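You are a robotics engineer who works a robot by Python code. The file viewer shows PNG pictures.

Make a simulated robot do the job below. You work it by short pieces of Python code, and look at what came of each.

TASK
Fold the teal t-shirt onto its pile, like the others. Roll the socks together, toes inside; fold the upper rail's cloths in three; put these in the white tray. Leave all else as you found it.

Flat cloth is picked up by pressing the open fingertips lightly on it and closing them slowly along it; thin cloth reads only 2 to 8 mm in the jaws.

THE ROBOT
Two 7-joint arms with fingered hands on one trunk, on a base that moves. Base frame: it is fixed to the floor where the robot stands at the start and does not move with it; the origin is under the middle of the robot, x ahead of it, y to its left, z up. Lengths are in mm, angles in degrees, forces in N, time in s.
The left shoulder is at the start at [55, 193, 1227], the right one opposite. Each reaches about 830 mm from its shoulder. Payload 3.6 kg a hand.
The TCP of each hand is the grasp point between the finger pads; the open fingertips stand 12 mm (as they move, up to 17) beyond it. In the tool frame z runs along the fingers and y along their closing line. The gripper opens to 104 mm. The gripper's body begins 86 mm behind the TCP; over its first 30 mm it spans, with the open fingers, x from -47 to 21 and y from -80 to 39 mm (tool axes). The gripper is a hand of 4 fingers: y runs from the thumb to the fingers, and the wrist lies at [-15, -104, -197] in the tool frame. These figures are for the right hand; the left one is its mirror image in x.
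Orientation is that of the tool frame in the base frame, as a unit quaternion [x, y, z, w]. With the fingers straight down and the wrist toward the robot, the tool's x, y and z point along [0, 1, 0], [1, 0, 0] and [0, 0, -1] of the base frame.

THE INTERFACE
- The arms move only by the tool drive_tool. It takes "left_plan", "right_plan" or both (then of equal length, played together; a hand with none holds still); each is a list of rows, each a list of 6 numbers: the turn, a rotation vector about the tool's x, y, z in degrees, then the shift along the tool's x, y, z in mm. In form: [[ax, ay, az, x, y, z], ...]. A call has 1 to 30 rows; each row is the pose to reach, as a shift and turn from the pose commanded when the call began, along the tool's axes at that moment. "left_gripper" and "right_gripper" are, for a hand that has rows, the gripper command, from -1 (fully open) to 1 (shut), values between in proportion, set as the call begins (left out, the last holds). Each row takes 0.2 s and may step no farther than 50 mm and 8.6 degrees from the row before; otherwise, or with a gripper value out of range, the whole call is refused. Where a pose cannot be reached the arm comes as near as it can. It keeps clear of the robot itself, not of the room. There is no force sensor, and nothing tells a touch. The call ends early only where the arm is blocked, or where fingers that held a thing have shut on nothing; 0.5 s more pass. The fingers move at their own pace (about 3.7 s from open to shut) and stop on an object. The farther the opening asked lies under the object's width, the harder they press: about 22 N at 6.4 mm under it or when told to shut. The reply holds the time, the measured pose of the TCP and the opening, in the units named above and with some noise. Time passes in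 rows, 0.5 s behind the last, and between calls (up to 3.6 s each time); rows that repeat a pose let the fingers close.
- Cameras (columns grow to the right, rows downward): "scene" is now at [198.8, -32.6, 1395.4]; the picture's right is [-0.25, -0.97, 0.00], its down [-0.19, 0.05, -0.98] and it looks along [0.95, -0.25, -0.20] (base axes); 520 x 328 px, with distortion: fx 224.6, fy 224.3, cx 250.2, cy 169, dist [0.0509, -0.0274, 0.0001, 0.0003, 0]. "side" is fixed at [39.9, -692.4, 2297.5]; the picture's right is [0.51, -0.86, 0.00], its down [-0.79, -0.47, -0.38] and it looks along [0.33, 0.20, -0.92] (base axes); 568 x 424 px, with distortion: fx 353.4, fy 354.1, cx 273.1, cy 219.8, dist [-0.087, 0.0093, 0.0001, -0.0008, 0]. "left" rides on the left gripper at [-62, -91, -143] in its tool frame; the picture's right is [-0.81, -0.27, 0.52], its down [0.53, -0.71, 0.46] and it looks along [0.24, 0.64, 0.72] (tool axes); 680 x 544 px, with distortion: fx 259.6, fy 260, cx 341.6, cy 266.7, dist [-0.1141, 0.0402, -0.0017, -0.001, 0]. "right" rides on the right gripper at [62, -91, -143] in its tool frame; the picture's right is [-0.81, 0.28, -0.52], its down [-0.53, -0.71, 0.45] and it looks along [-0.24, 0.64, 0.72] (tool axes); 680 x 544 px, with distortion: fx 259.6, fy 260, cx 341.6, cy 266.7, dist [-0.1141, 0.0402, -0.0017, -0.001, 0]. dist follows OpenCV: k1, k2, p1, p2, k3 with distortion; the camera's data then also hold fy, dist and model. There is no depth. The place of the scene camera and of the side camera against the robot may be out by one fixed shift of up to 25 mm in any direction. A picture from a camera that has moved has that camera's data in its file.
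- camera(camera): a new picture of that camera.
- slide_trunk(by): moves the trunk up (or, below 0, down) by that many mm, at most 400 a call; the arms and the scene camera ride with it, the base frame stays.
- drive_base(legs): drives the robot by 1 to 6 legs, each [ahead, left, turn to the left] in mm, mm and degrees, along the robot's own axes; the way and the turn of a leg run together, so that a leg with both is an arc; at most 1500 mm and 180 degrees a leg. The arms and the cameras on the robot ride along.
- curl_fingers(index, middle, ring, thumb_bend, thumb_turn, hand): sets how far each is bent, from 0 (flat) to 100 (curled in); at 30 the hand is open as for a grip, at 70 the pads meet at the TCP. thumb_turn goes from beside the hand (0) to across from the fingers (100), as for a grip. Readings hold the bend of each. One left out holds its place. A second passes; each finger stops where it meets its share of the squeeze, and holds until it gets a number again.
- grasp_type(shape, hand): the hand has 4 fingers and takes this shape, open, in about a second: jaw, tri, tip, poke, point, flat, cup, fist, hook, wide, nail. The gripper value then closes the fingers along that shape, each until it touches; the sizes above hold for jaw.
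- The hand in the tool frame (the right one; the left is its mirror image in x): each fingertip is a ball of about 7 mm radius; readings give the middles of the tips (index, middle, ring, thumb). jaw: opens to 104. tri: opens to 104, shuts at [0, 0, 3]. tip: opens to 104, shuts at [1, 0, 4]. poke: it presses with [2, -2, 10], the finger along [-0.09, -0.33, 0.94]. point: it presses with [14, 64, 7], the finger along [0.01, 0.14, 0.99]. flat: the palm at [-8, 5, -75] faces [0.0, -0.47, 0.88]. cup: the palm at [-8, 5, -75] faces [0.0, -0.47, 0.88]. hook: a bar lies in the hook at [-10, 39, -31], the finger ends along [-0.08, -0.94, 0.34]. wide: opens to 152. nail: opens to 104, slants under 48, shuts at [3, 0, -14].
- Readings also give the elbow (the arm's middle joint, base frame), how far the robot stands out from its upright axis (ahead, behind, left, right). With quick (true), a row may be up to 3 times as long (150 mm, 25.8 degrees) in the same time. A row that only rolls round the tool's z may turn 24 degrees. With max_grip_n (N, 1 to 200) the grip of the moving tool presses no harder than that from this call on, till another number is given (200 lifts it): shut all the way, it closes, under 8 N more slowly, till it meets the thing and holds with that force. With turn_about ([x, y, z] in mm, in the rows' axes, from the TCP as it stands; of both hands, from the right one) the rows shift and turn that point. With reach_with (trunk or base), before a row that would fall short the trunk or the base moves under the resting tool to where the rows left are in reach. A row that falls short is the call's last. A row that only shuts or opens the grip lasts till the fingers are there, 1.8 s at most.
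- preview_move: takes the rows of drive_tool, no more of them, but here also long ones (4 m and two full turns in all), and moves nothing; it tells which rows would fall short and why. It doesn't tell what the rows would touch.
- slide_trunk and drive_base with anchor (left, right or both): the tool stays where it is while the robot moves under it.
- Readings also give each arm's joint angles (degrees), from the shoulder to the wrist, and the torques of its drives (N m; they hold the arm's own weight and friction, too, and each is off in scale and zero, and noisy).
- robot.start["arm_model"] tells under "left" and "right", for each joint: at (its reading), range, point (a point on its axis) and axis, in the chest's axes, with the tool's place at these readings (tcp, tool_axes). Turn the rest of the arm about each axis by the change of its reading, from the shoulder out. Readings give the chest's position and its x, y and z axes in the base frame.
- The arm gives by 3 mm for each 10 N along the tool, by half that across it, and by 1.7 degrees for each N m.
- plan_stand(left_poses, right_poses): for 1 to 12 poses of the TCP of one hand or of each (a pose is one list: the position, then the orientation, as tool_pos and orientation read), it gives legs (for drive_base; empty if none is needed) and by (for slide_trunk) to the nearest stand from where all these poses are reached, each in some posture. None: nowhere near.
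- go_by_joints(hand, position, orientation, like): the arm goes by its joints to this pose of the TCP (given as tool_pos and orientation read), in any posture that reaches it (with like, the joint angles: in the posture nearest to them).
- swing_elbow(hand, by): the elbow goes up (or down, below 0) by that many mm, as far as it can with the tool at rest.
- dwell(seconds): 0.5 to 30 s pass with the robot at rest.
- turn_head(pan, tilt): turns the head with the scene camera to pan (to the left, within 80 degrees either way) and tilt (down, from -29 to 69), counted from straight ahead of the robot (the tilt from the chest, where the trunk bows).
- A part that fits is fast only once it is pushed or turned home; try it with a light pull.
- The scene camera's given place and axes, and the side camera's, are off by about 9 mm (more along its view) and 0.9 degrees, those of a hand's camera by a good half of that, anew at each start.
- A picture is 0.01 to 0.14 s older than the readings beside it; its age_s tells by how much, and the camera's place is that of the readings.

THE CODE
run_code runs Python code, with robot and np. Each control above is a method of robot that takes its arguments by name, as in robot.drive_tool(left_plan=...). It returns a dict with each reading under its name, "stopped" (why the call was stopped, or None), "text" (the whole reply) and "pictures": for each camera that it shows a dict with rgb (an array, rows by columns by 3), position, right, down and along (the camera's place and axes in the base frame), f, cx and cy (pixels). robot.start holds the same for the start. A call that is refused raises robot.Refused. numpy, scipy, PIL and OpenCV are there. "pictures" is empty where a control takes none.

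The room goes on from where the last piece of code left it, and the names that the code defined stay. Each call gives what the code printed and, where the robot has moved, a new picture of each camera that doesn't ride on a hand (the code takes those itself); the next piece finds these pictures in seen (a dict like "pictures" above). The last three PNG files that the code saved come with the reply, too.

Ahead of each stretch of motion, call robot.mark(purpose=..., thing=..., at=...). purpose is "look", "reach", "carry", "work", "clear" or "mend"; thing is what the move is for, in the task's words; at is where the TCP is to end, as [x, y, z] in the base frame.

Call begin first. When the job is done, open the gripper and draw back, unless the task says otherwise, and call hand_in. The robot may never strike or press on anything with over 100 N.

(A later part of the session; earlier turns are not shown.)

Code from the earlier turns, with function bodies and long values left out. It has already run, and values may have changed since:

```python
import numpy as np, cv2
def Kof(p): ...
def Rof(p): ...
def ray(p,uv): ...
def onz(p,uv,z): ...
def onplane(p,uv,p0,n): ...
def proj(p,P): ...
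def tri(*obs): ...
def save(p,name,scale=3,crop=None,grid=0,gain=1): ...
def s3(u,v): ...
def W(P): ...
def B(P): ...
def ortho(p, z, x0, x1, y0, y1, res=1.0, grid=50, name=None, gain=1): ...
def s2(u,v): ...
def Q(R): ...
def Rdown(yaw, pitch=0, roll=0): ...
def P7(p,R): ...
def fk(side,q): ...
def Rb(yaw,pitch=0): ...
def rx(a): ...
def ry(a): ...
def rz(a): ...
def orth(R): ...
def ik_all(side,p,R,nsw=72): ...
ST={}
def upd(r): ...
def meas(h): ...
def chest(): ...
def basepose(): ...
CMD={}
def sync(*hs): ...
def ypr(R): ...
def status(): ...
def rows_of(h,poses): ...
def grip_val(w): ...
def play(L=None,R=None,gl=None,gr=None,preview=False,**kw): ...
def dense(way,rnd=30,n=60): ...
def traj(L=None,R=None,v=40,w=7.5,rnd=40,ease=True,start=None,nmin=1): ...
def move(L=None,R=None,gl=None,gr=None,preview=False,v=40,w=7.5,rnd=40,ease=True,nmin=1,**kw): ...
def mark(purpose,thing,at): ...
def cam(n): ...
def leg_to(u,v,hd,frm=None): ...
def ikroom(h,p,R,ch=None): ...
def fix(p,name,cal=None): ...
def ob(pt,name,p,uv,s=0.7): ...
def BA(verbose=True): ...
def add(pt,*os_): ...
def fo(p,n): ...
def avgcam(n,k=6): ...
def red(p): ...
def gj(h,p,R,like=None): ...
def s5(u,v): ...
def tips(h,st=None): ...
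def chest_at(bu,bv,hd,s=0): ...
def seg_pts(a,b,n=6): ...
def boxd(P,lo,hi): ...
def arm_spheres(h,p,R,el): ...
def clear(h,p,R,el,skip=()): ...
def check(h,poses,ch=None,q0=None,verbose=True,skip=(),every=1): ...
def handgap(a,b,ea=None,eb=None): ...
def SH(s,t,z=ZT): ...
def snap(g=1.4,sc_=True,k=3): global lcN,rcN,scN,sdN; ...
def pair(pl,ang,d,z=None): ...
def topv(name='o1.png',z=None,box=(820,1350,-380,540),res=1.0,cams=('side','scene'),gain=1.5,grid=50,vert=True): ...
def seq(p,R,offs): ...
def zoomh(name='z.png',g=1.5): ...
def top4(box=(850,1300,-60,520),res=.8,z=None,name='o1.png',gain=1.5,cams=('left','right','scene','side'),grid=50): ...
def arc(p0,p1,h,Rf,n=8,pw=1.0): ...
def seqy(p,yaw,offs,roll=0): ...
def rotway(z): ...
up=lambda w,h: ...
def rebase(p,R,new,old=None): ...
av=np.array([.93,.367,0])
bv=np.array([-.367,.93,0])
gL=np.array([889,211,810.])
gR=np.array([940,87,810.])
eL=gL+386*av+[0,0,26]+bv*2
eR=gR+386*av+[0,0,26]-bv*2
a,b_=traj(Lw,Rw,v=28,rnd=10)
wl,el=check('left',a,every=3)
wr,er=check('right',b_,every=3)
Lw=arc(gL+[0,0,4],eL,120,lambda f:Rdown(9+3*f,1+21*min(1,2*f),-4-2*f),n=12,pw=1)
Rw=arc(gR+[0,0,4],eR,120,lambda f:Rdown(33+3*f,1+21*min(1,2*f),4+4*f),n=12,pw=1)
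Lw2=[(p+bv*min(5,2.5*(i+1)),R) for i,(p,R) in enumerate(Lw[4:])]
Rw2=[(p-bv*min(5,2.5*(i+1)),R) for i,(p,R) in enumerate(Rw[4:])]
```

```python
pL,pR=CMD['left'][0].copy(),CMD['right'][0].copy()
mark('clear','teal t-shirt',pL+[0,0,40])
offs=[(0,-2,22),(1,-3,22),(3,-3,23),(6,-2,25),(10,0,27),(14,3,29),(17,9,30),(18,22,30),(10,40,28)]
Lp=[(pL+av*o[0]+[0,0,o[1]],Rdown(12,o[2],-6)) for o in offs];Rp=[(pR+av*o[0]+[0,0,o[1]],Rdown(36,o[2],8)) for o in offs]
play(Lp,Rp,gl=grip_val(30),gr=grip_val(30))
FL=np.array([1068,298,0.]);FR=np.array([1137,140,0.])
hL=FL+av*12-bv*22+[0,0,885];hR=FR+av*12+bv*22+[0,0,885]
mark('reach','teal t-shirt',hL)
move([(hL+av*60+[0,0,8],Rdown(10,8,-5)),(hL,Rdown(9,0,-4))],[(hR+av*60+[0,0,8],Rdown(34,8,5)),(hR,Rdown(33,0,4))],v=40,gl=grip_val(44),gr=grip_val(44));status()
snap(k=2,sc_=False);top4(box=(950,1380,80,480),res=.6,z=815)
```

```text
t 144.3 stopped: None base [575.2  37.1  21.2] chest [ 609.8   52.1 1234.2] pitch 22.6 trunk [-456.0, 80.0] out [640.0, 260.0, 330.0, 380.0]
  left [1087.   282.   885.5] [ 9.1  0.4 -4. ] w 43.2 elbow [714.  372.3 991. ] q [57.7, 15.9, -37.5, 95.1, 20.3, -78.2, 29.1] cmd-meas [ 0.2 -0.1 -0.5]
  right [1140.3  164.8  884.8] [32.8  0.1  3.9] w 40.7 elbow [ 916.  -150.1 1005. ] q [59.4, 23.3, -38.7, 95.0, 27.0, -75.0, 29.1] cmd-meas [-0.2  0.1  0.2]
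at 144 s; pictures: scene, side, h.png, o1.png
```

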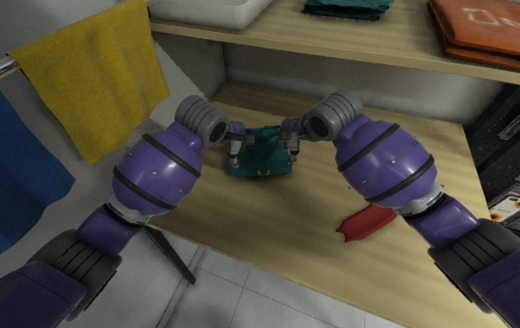

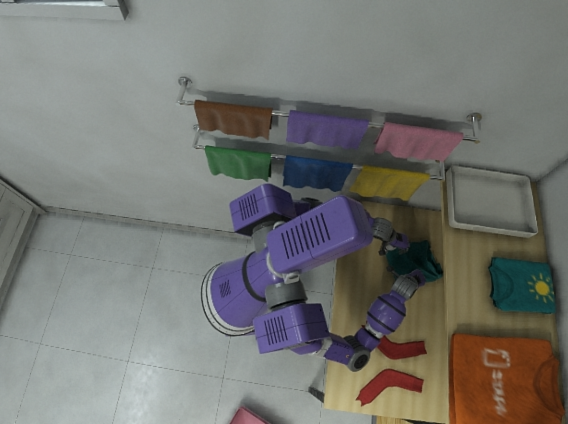

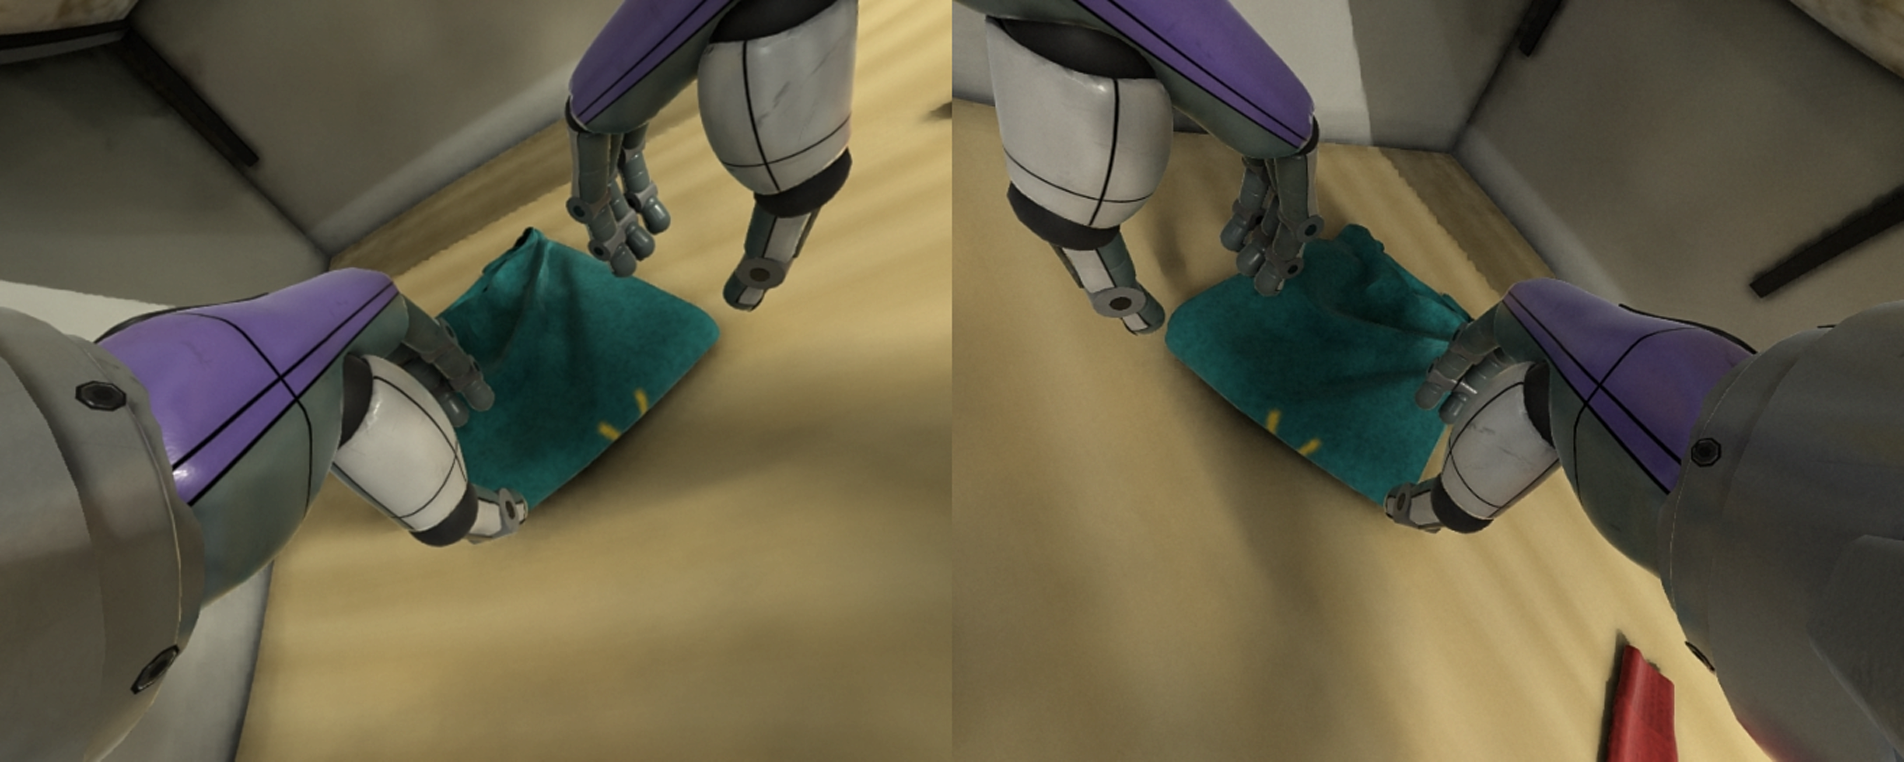

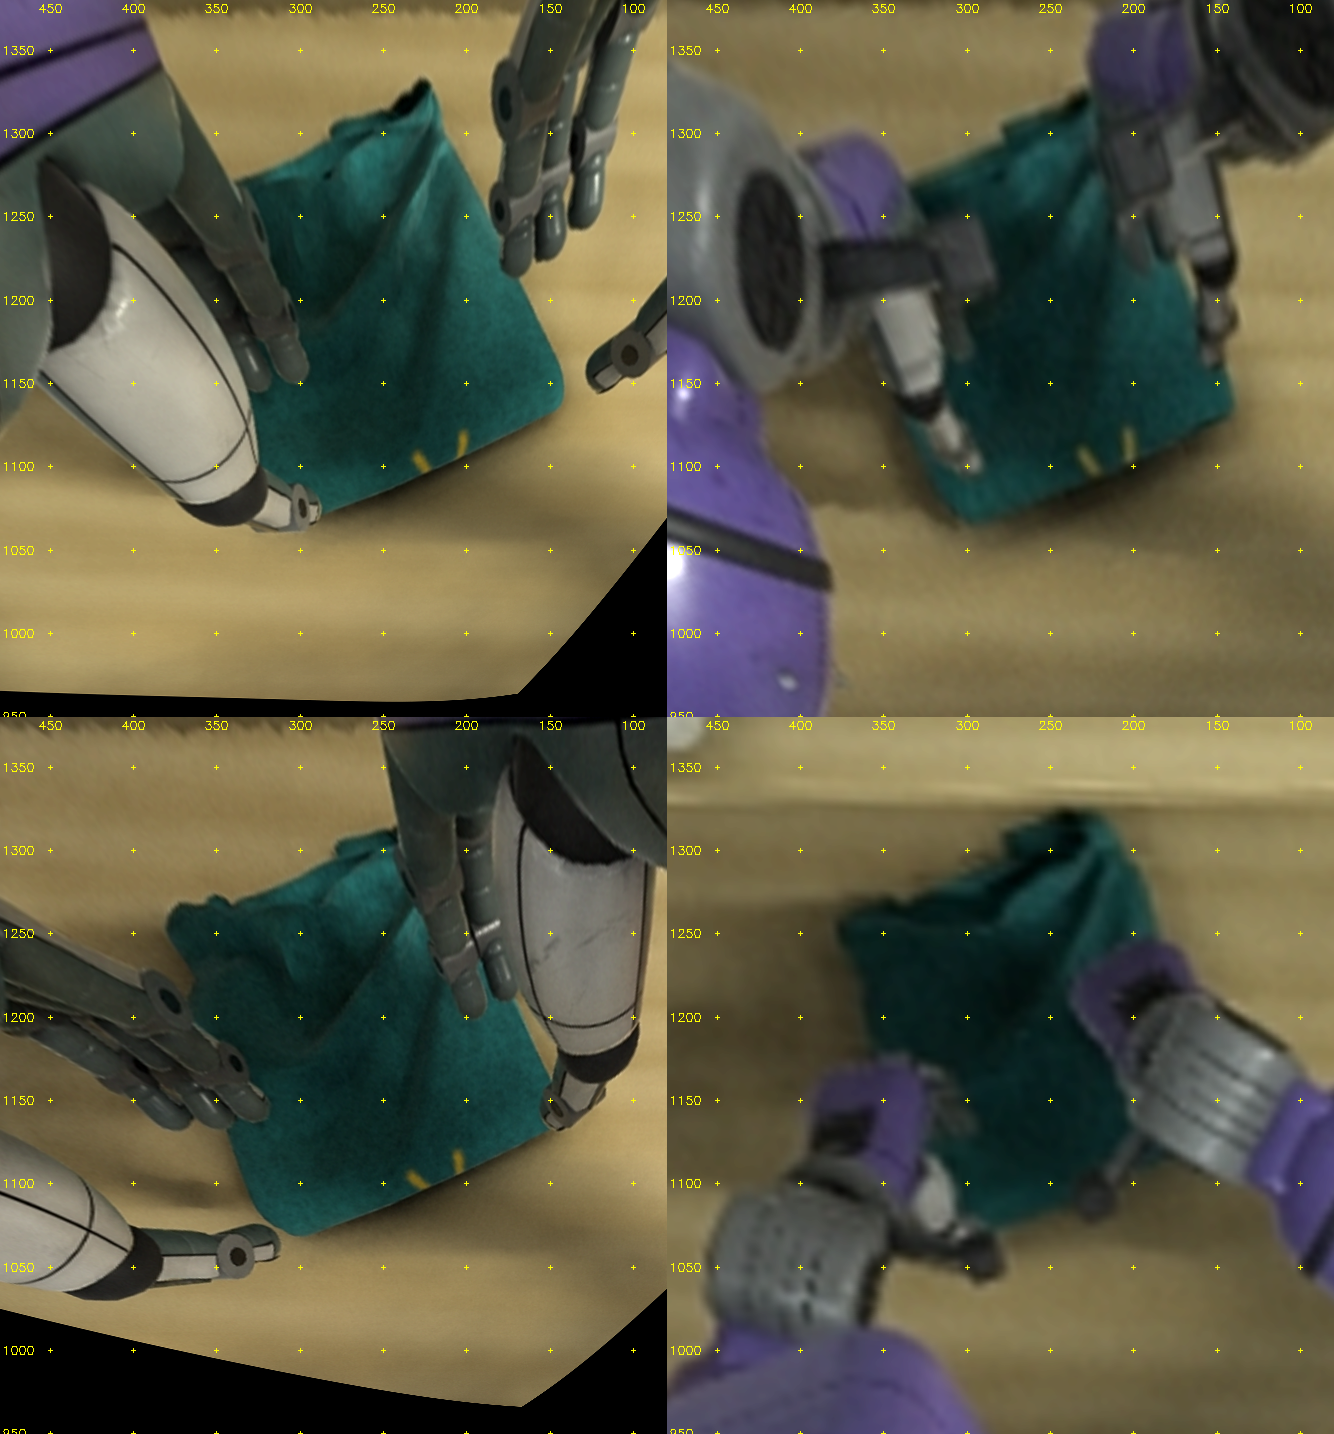

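```python
gL=np.array([1091,289,815.]);gR=np.array([1141,167,815.]);RL=Rdown(11,2,-5);RR=Rdown(35,2,5)
print(handgap((gL,RL),(gR,RR)))
mark('reach','teal t-shirt',gL)
move([(gL+[-4,-1,20],RL),(gL,RL)],[(gR+[-4,-1,20],RR),(gR,RR)],v=[20,8],ease=False,gl=grip_val(37),gr=grip_val(37))
play([(gL,RL)]*8,[(gR,RR)]*8,gl=1,gr=1);status()
print(ST['left_fingertips'],ST['right_fingertips'])
snap(k=2,sc_=False);top4(box=(950,1380,80,480),res=.6,z=815)
```

```text
31.371778110998918
t 149.3 stopped: None base [575.2  37.1  21.2] chest [ 608.9   51.7 1234.6] pitch 22.5 trunk [-456.0, 80.0] out [620.0, 260.0, 330.0, 370.0]
  left [1091.6  288.3  818.5] [10.8  2.4 -5.2] w 0.0 elbow [695.  360.7 973. ] q [52.4, 15.2, -38.0, 87.1, 16.1, -64.7, 29.4] cmd-meas [-0.6  0.7 -3.5]
  right [1141.3  168.4  819.1] [35.   2.1  5. ] w 0.0 elbow [ 897.9 -154.5  990. ] q [54.8, 22.9, -40.9, 87.2, 25.8, -60.9, 26.0] cmd-meas [-0.3 -1.4 -4.1]
[[-5.3, 4.8, 4.7], [11.9, 6.2, 1.8], [27.4, 1.8, 1.4], [-1.1, -13.2, 4.3]] [[5.6, 4.7, 5.2], [-11.5, 6.8, 3.7], [-28.0, 0.7, 0.6], [0.5, -11.0, 3.7]]
at 153 s; pictures: scene, side, h.png, o1.png
```

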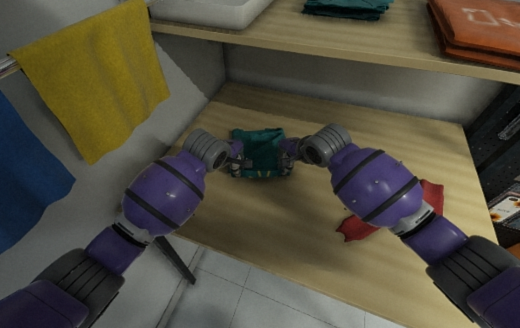

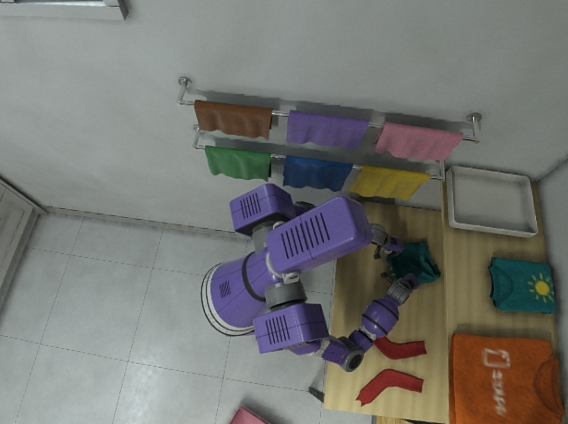

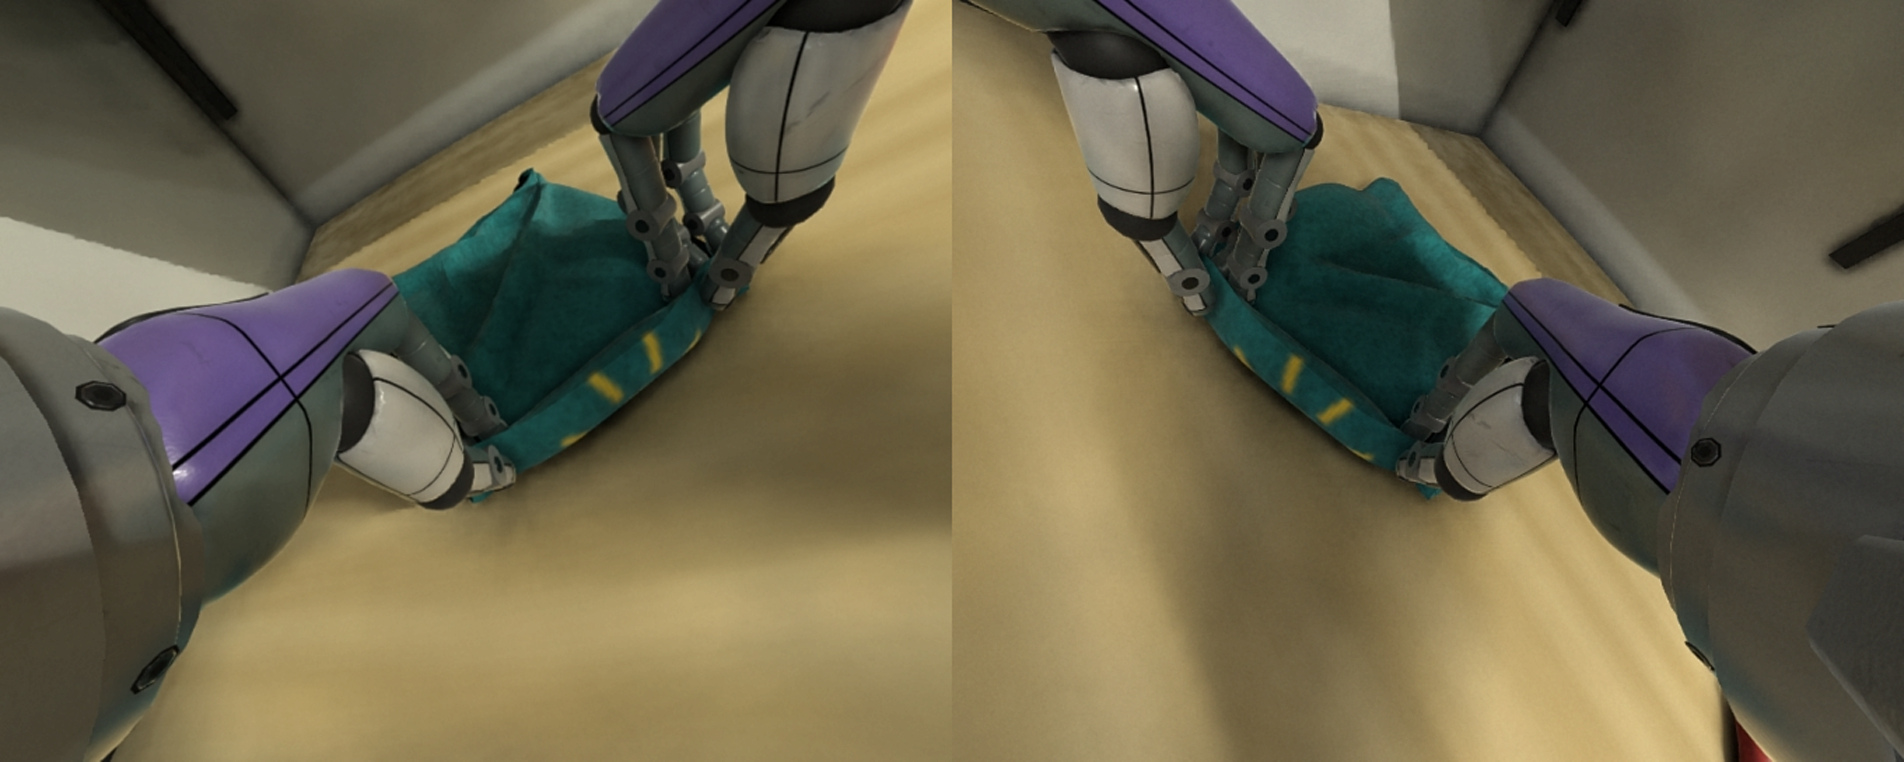

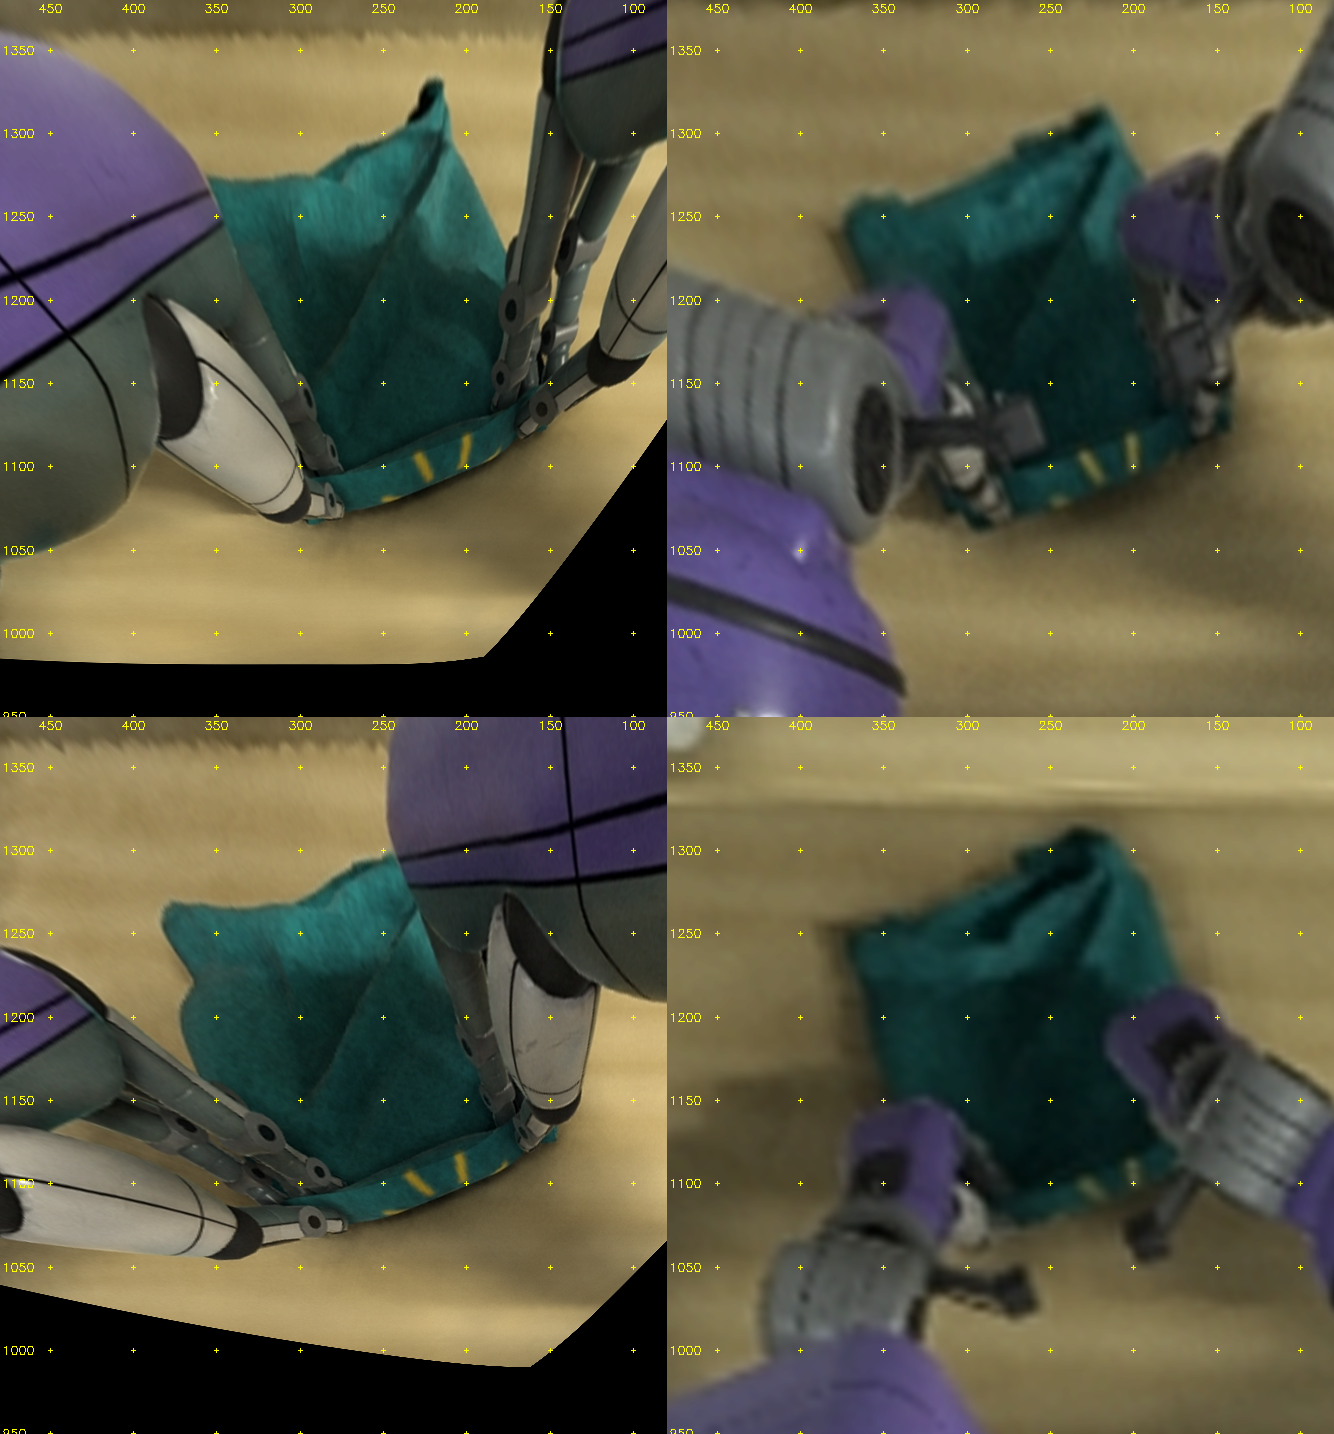

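```python
DP=133
def duo(c,hd,pit,D=None,toe=12,roll=5):
    D=D or DP;c=np.array(c,float);Rz=rz(np.radians(hd));bvv=Rz@[0,1,0];Rp=Rz@ry(np.radians(-pit))
    return (c+bvv*D/2,Rp@Rdown(-toe,0,-roll)),(c-bvv*D/2,Rp@Rdown(toe,0,roll))
c0=(gL+gR)/2;print(c0)
ws=[duo(c0+[3,0,35],22,4),duo([1100,205,1000],19,20),duo([1105,190,1180],17,45),duo([1090,180,1415],15,60)]
a,b_=traj([w[0] for w in ws],[w[1] for w in ws],v=[14,28,38,38],rnd=60)
wl,el=check('left',a,every=2);wr,er=check('right',b_,every=2);print(len(a),wl,wr,min(handgap(x,y,e1,e2) for x,y,e1,e2 in zip(a,b_,el,er)))
```

```text
[1116.  228.  815.]
l 0 [1092.  289.  822.] [11.  2. -5.] d 474 q [ 53.  16. -39.  88.  17. -65.  30.] el [696. 365. 976.] m 39 clr 35 low 5
l 2 [1093.  289.  849.] [10.  4. -4.] d 461 q [ 54.  17. -39.  91.  17. -68.  30.] el [698. 370. 980.] m 40 clr 28 low 5
l 4 [1090.  284.  890.] [ 9.  8. -3.] d 432 q [ 54.  18. -38. 100.  15. -72.  31.] el [695. 376. 982.] m 41 clr 22 low 5
l 6 [1084.  276.  943.] [ 8. 14. -2.] d 398 q [ 55.  19. -38. 109.  13. -76.  32.] el [695. 382. 985.] m 35 clr 15 low 5
l 8 [1081.  269.  996.] [ 6. 19. -1.] d 369 q [ 57.  19. -37. 116.  12. -79.  32.] el [702. 387. 993.] m 28 clr 8 low 5
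l 10 [1081.  263. 1068.] [ 5. 29.  2.] d 340 q [ 60.  19. -37. 123.   8. -81.  32.] el [ 717.  390. 1004.] m 21 clr 1 low 5
l 12 [1084.  257. 1141.] [ 2. 39.  5.] d 322 q [ 65.  18. -36. 127.   5. -82.  31.] el [ 738.  391. 1022.] m 17 clr -3 low 5
l 14 [1083.  252. 1214.] [-1. 46.  8.] d 316 q [ 73.  16. -35. 128.   6. -84.  29.] el [ 765.  393. 1052.] m 16 clr -5 low 5
l 16 [1080.  249. 1287.] [-3. 50. 10.] d 322 q [ 83.  14. -33. 127.   9. -87.  29.] el [ 794.  396. 1097.] m 17 clr -8 low 5
l 18 [1076.  246. 1360.] [-6. 55. 12.] d 338 q [ 93.  13. -31. 123.  13. -88.  28.] el [ 816.  396. 1147.] m 21 clr -8 low 5
l 20 [1073.  244. 1415.] [-8. 58. 15.] d 356 q [100.  11. -30. 119.  15. -88.  26.] el [ 826.  393. 1186.] m 25 clr -5 low 5
r 0 [1142.  167.  822.] [35.  2.  5.] d 473 q [ 56.  24. -43.  88.  26. -61.  28.] el [ 901. -160.  994.] m 47 clr 59 table 4
r 2 [1142.  165.  849.] [34.  4.  4.] d 458 q [ 56.  25. -42.  92.  26. -64.  30.] el [ 905. -165.  998.] m 48 clr 86 table 4
r 4 [1138.  160.  890.] [33.  8.  3.] d 425 q [ 56.  28. -40. 102.  23. -68.  33.] el [ 905. -179. 1001.] m 42 clr 100 shelf 0
r 6 [1130.  151.  943.] [33. 14.  2.] d 385 q [ 56.  31. -39. 112.  20. -72.  36.] el [ 906. -193. 1007.] m 32 clr 83 shelf 3
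r 8 [1124.  144.  996.] [32. 19.  1.] d 350 q [ 57.  32. -37. 120.  17. -77.  39.] el [ 913. -201. 1015.] m 24 clr 51 shelf 4
r 10 [1123.  136. 1068.] [32. 29. -2.] d 315 q [ 60.  34. -35. 128.  14. -80.  40.] el [ 923. -206. 1029.] m 16 clr 47 shelf 4
r 12 [1124.  130. 1141.] [33. 39. -5.] d 292 q [ 65.  35. -33. 133.  11. -82.  40.] el [ 939. -204. 1048.] m 11 clr 77 shelf 4
r 14 [1122.  125. 1214.] [34. 46. -8.] d 282 q [ 73.  35. -32. 136.  11. -85.  39.] el [ 961. -195. 1078.] m 8 clr 132 shelf 4
r 16 [1117.  122. 1287.] [ 35.  50. -10.] d 287 q [ 85.  33. -32. 134.  15. -90.  38.] el [ 985. -179. 1123.] m 10 clr 151 shelf 5
r 18 [1111.  118. 1360.] [ 37.  55. -13.] d 304 q [ 96.  32. -32. 131.  19. -93.  37.] el [1001. -165. 1173.] m 13 clr 138 shelf 5
r 20 [1107.  116. 1415.] [ 38.  58. -15.] d 324 q [104.  30. -32. 126.  21. -94.  35.] el [1007. -155. 1211.] m 18 clr 138 orange 5
21 [np.float64(15.948501669745951), np.float64(-8.0634256214949)] [np.float64(8.481143158292184), np.float64(43.49977836353945)] 30.24412749252822
at 153 s; pictures: none, as the robot has not moved
```

```python
ws=[duo(c0+[3,-2,35],21,4),duo([1112,190,950],17,16),duo([1108,165,1050],14,28)]
a,b_=traj([w[0] for w in ws],[w[1] for w in ws],v=[14,26,30],rnd=60)
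wl,el=check('left',a,every=3);wr,er=check('right',b_,every=3);print(len(a),wl,wr)
if wl[1]>15:
    mark('carry','teal t-shirt',ws[-1][0][0]);play(a,b_);status();snap(k=1)
```

```text
l 0 [1092.  289.  822.] [11.  2. -5.] d 474 q [ 53.  16. -39.  87.  17. -65.  30.] el [696. 365. 976.] m 39 clr 35 low 5
l 3 [1094.  283.  862.] [ 9.  5. -4.] d 455 q [ 55.  17. -39.  93.  17. -70.  29.] el [701. 370. 982.] m 40 clr 28 low 5
l 6 [1093.  261.  931.] [ 5. 13. -2.] d 410 q [ 55.  17. -38. 106.  13. -73.  30.] el [700. 371. 982.] m 38 clr 27 low 5
l 9 [1092.  239. 1009.] [ 2. 23. -0.] d 371 q [ 57.  16. -38. 115.  10. -77.  30.] el [713. 370. 990.] m 29 clr 24 low 5
r 0 [1141.  166.  822.] [35.  2.  5.] d 472 q [ 56.  24. -43.  88.  26. -61.  28.] el [ 901. -160.  994.] m 47 clr 59 table 4
r 3 [1141.  158.  862.] [33.  5.  4.] d 445 q [ 56.  27. -41.  96.  24. -66.  32.] el [ 905. -172.  999.] m 48 clr 96 shelf 0
r 6 [1134.  134.  931.] [30. 13.  2.] d 383 q [ 53.  32. -38. 112.  18. -71.  38.] el [ 900. -206. 1005.] m 32 clr 89 shelf 3
r 9 [1127.  111. 1009.] [28. 23. -0.] d 327 q [ 54.  37. -34. 126.  14. -77.  42.] el [ 903. -227. 1017.] m 18 clr 47 shelf 4
12 [np.float64(24.884214397495384), np.float64(22.40748730761925)] [np.float64(13.144598858732593), np.float64(43.94312246623922)]
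t 156.0 stopped: None base [575.2  37.1  21.2] chest [ 609.5   51.9 1235. ] pitch 22.5 trunk [-456.0, 80.0] out [590.0, 260.0, 330.0, 440.0]
  left [1091.7  229.2 1049.9] [ 0.2 27.2  1.4] w 0.0 elbow [724.8 372.1 999. ] q [60.0, 15.4, -38.8, 119.2, 8.9, -78.7, 29.6] cmd-meas [0.2 0.4 0.1]
  right [1124.3  100.3 1049.9] [27.6 27.2 -1.3] w 0.0 elbow [ 902.2 -224.6 1015. ] q [53.0, 35.7, -29.5, 130.9, 12.3, -80.9, 39.4] cmd-meas [-0.2  0.2  0.1]
at 158 s; pictures: scene, side, h.png, scene.png
```

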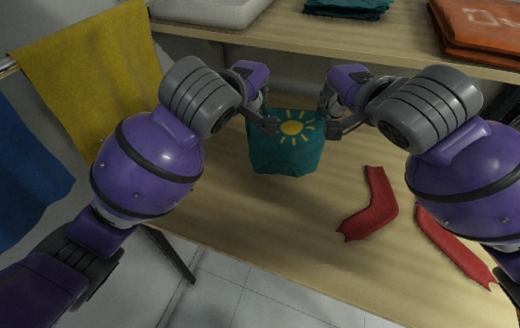

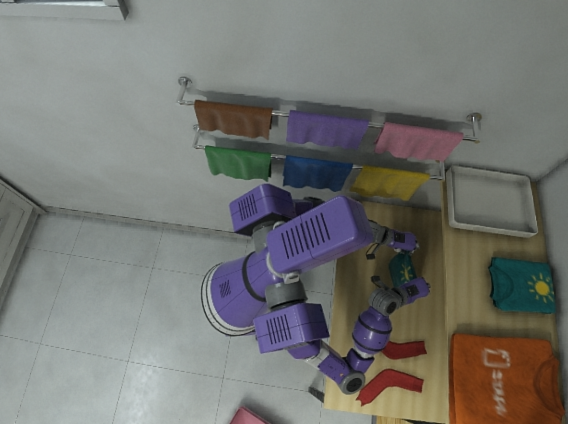

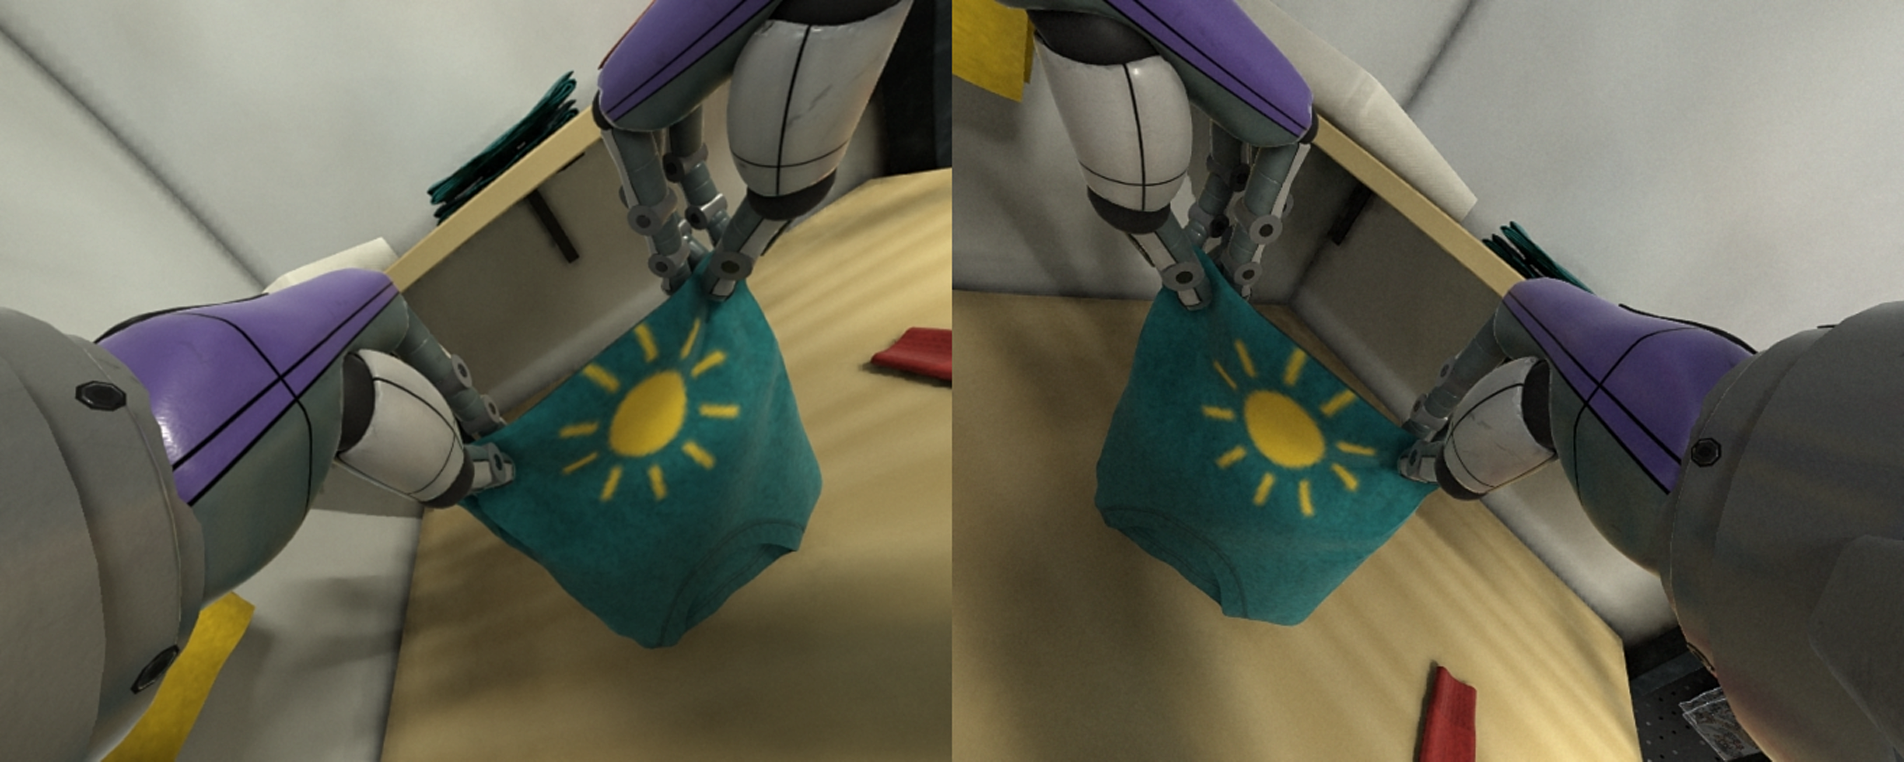

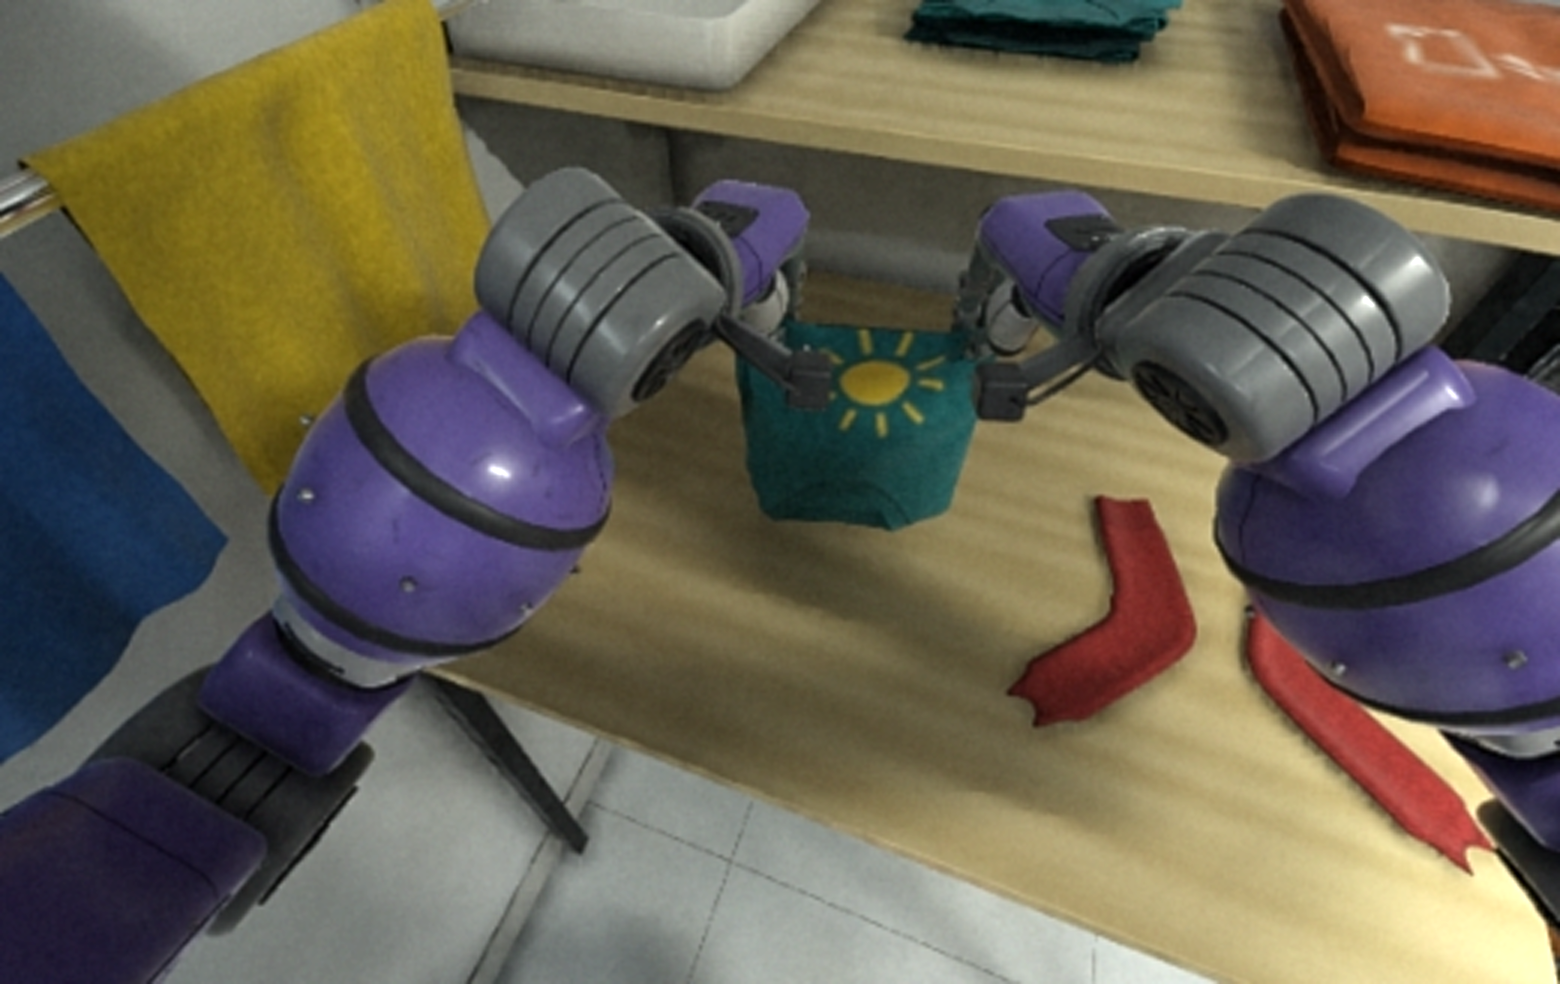

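```python
mark('carry','teal t-shirt',[1110,180,1410])
r=upd(robot.drive_base(legs=[leg_to(568,65,0)]));sync();status()
ws=[duo([1115,40,1200],-3,45),duo([1118,112,1412],0,58)]
a,b_=traj([w[0] for w in ws],[w[1] for w in ws],v=[36,36],rnd=80)
wl,el=check('left',a,every=3);wr,er=check('right',b_,every=3);print(len(a),wl,wr,min(handgap(x,y,e1,e2) for x,y,e1,e2 in zip(a,b_,el,er)))
if wl[1]>15 and min(wl[0],wr[0])>3:
    play(a,b_);upd(robot.turn_head(pan=3,tilt=22));status();snap(k=1)
```

```text
t 159.2 stopped: None base [568.   69.1   0.1] chest [ 605.1   67.3 1235. ] pitch 22.5 trunk [-456.0, 80.0] out [590.0, 260.0, 330.0, 440.0]
  left [1119.    60.  1050.3] [-20.8  27.2   1.3] w 0.0 elbow [827.8 325.8 999. ] q [60.1, 15.4, -38.7, 119.2, 9.0, -78.7, 29.6] cmd-meas [0. 0. 0.]
  right [1103.   -71.9 1049.5] [ 6.6 27.2 -1.3] w 0.0 elbow [ 779.3 -295.6 1015. ] q [53.0, 35.7, -29.6, 130.9, 12.3, -80.8, 39.4] cmd-meas [0. 0. 0.]
l 0 [1119.   65. 1067.] [-21.  29.   2.] d 347 q [ 61.  16. -38. 121.   8. -80.  29.] el [ 830.  326. 1002.] m 23 clr 55 shelf 4
l 3 [1119.   96. 1166.] [-20.  40.   5.] d 315 q [ 68.  19. -35. 128.   8. -83.  31.] el [ 856.  345. 1035.] m 16 clr 43 low 5
l 6 [1118.  128. 1264.] [-20.  48.   9.] d 310 q [ 80.  23. -31. 129.  14. -87.  31.] el [ 886.  366. 1092.] m 15 clr 22 low 5
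l 9 [1118.  162. 1363.] [-21.  53.  12.] d 330 q [ 95.  27. -29. 125.  22. -87.  31.] el [ 901.  390. 1164.] m 19 clr -2 low 5
r 0 [1104.  -67. 1066.] [ 7. 29. -2.] d 299 q [ 54.  34. -29. 132.  12. -82.  38.] el [ 786. -288. 1014.] m 12 clr 74 shelf 4
r 3 [1109.  -37. 1165.] [12. 40. -5.] d 287 q [ 66.  29. -30. 134.   9. -86.  35.] el [ 835. -264. 1041.] m 10 clr 94 orange 4
r 6 [1113.   -5. 1264.] [16. 48. -8.] d 303 q [ 80.  22. -31. 131.  10. -91.  32.] el [ 887. -226. 1091.] m 13 clr 152 orange 4
r 9 [1116.   29. 1363.] [ 20.  53. -11.] d 341 q [ 94.  13. -31. 122.   9. -94.  28.] el [ 924. -180. 1155.] m 21 clr 213 shelf 5
12 [np.float64(14.198139910865962), np.float64(-13.806951100098559)] [np.float64(9.648028895749349), np.float64(74.01146014972278)] 30.335283762722625
at 160 s; pictures: scene, side
```

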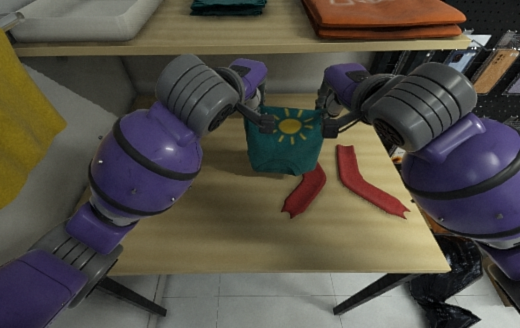

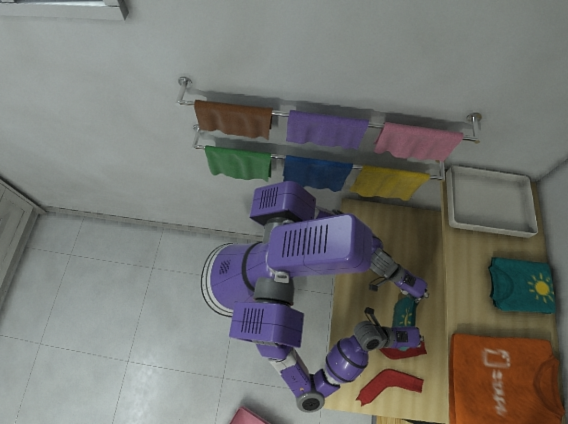

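```python
sol,d=ikroom('left',*CMD['left']);m=(np.abs(sol[:,4])<90)&(sol[:,0]>0)&(sol[:,0]<90);print(sol[m][:14])
q0=sol[m][np.abs(sol[m][:,9]-958).argmin(),:7];print(q0)
wl,el=check('left',a,every=3,q0=q0)
```

```text
[[  42.9  -22.8  -10.4  119.2   -6.4  -79.8  -16.1  750.3  134.2  969.9    0.2]
 [  43.8  -18.7  -12.9  119.2   -4.9  -80.2  -11.6  756.9  153.6  964.5    4.3]
 [  44.9  -14.7  -15.4  119.2   -3.4  -80.5   -7.1  763.9  173.3  961.     8.3]
 [  46.1  -10.7  -17.9  119.2   -1.9  -80.7   -2.6  771.2  193.2  959.2   12.3]
 [  47.5   -6.8  -20.4  119.2   -0.3  -80.8    1.9  778.8  213.   959.3   16.2]
 [  49.    -2.9  -23.1  119.2    1.2  -80.8    6.4  786.6  232.6  961.2   20.1]
 [  50.7    0.8  -25.8  119.2    2.8  -80.6   10.9  794.5  252.   964.9   23.8]
 [  52.6    4.5  -28.7  119.2    4.3  -80.3   15.4  802.5  270.8  970.5   24.8]
 [  54.7    8.1  -31.7  119.2    5.8  -79.9   19.9  810.6  289.1  977.7   24.8]
 [  57.1   11.6  -34.9  119.2    7.3  -79.4   24.4  818.6  306.5  986.7   24.8]
 [  59.6   15.   -38.2  119.2    8.7  -78.8   28.9  826.5  323.1  997.3   24.8]
 [  62.4   18.1  -41.8  119.2   10.1  -78.1   33.4  834.3  338.7 1009.4   24.8]
 [  65.4   21.1  -45.6  119.2   11.4  -77.3   37.9  841.9  353.2 1022.9   24.8]
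 [  68.8   23.9  -49.7  119.2   12.7  -76.3   42.4  849.1  366.4 1037.9   24.8]]
[ 46.1 -10.7 -17.9 119.2  -1.9 -80.7  -2.6]
l 0 [1119.   65. 1067.] [-21.  29.   2.] d 347 q [ 47. -10. -18. 121.  -2. -81.  -2.] el [776. 195. 962.] m 13 clr 55 shelf 4
l 3 [1119.   96. 1166.] [-20.  40.   5.] d 315 q [ 55.  -9. -16. 128.  -2. -85.  -2.] el [814. 205. 985.] m 14 clr 101 shelf 4
l 6 [1118.  128. 1264.] [-20.  48.   9.] d 310 q [ 69.  -6. -12. 129.   1. -91.  -1.] el [ 869.  222. 1036.] m 15 clr 166 low 5
l 9 [1118.  162. 1363.] [-21.  53.  12.] d 330 q [ 85.  -1.  -8. 125.   7. -95.   0.] el [ 913.  250. 1109.] m 19 clr 138 low 5
at 160 s; pictures: none, as the robot has not moved
```

```python
r=upd(robot.swing_elbow(hand='left',by=-32));status()
wl,el=check('left',a,verbose=False);print(wl)
if wl[1]>15:
    play(a,b_);upd(robot.turn_head(pan=3,tilt=22));status();snap(k=1)
```

```text
t 161.7 stopped: None base [568.   69.2   0. ] chest [ 604.9   67.5 1235.4] pitch 22.4 trunk [-456.0, 80.0] out [590.0, 260.0, 260.0, 440.0]
  left [1119.    60.2 1050.3] [-20.7  27.2   1.2] w 0.0 elbow [797.7 261.4 968. ] q [51.6, 2.6, -27.1, 119.2, 3.6, -80.4, 13.1] cmd-meas [ 0.  -0.2  0. ]
  right [1102.8  -71.8 1049.9] [ 6.6 27.2 -1.3] w 0.0 elbow [ 778.4 -295.2 1015. ] q [53.0, 35.7, -29.6, 130.8, 12.2, -80.8, 39.4] cmd-meas [ 0.1 -0.2 -0.4]
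[np.float64(14.226388410334494), np.float64(55.377060370801246)]
t 166.4 stopped: None base [568.   69.1   0. ] chest [ 605.2   67.4 1234.8] pitch 22.5 trunk [-456.0, 80.0] out [570.0, 260.0, 320.0, 300.0]
  left [1118.4  178.4 1412.2] [-21.9  56.2  13.4] w 0.0 elbow [ 921.7  329.9 1162. ] q [95.0, 14.3, -15.5, 120.7, 17.7, -91.9, 14.6] cmd-meas [-0.4  0.1 -0.2]
  right [1117.6   45.5 1411.9] [ 21.7  56.1 -13.3] w 0.0 elbow [ 932.2 -171.  1198. ] q [102.5, 11.4, -32.8, 116.5, 10.8, -92.3, 28.9] cmd-meas [ 0.4 -0.   0.1]
at 166 s; pictures: scene, side, h.png, scene.png
```

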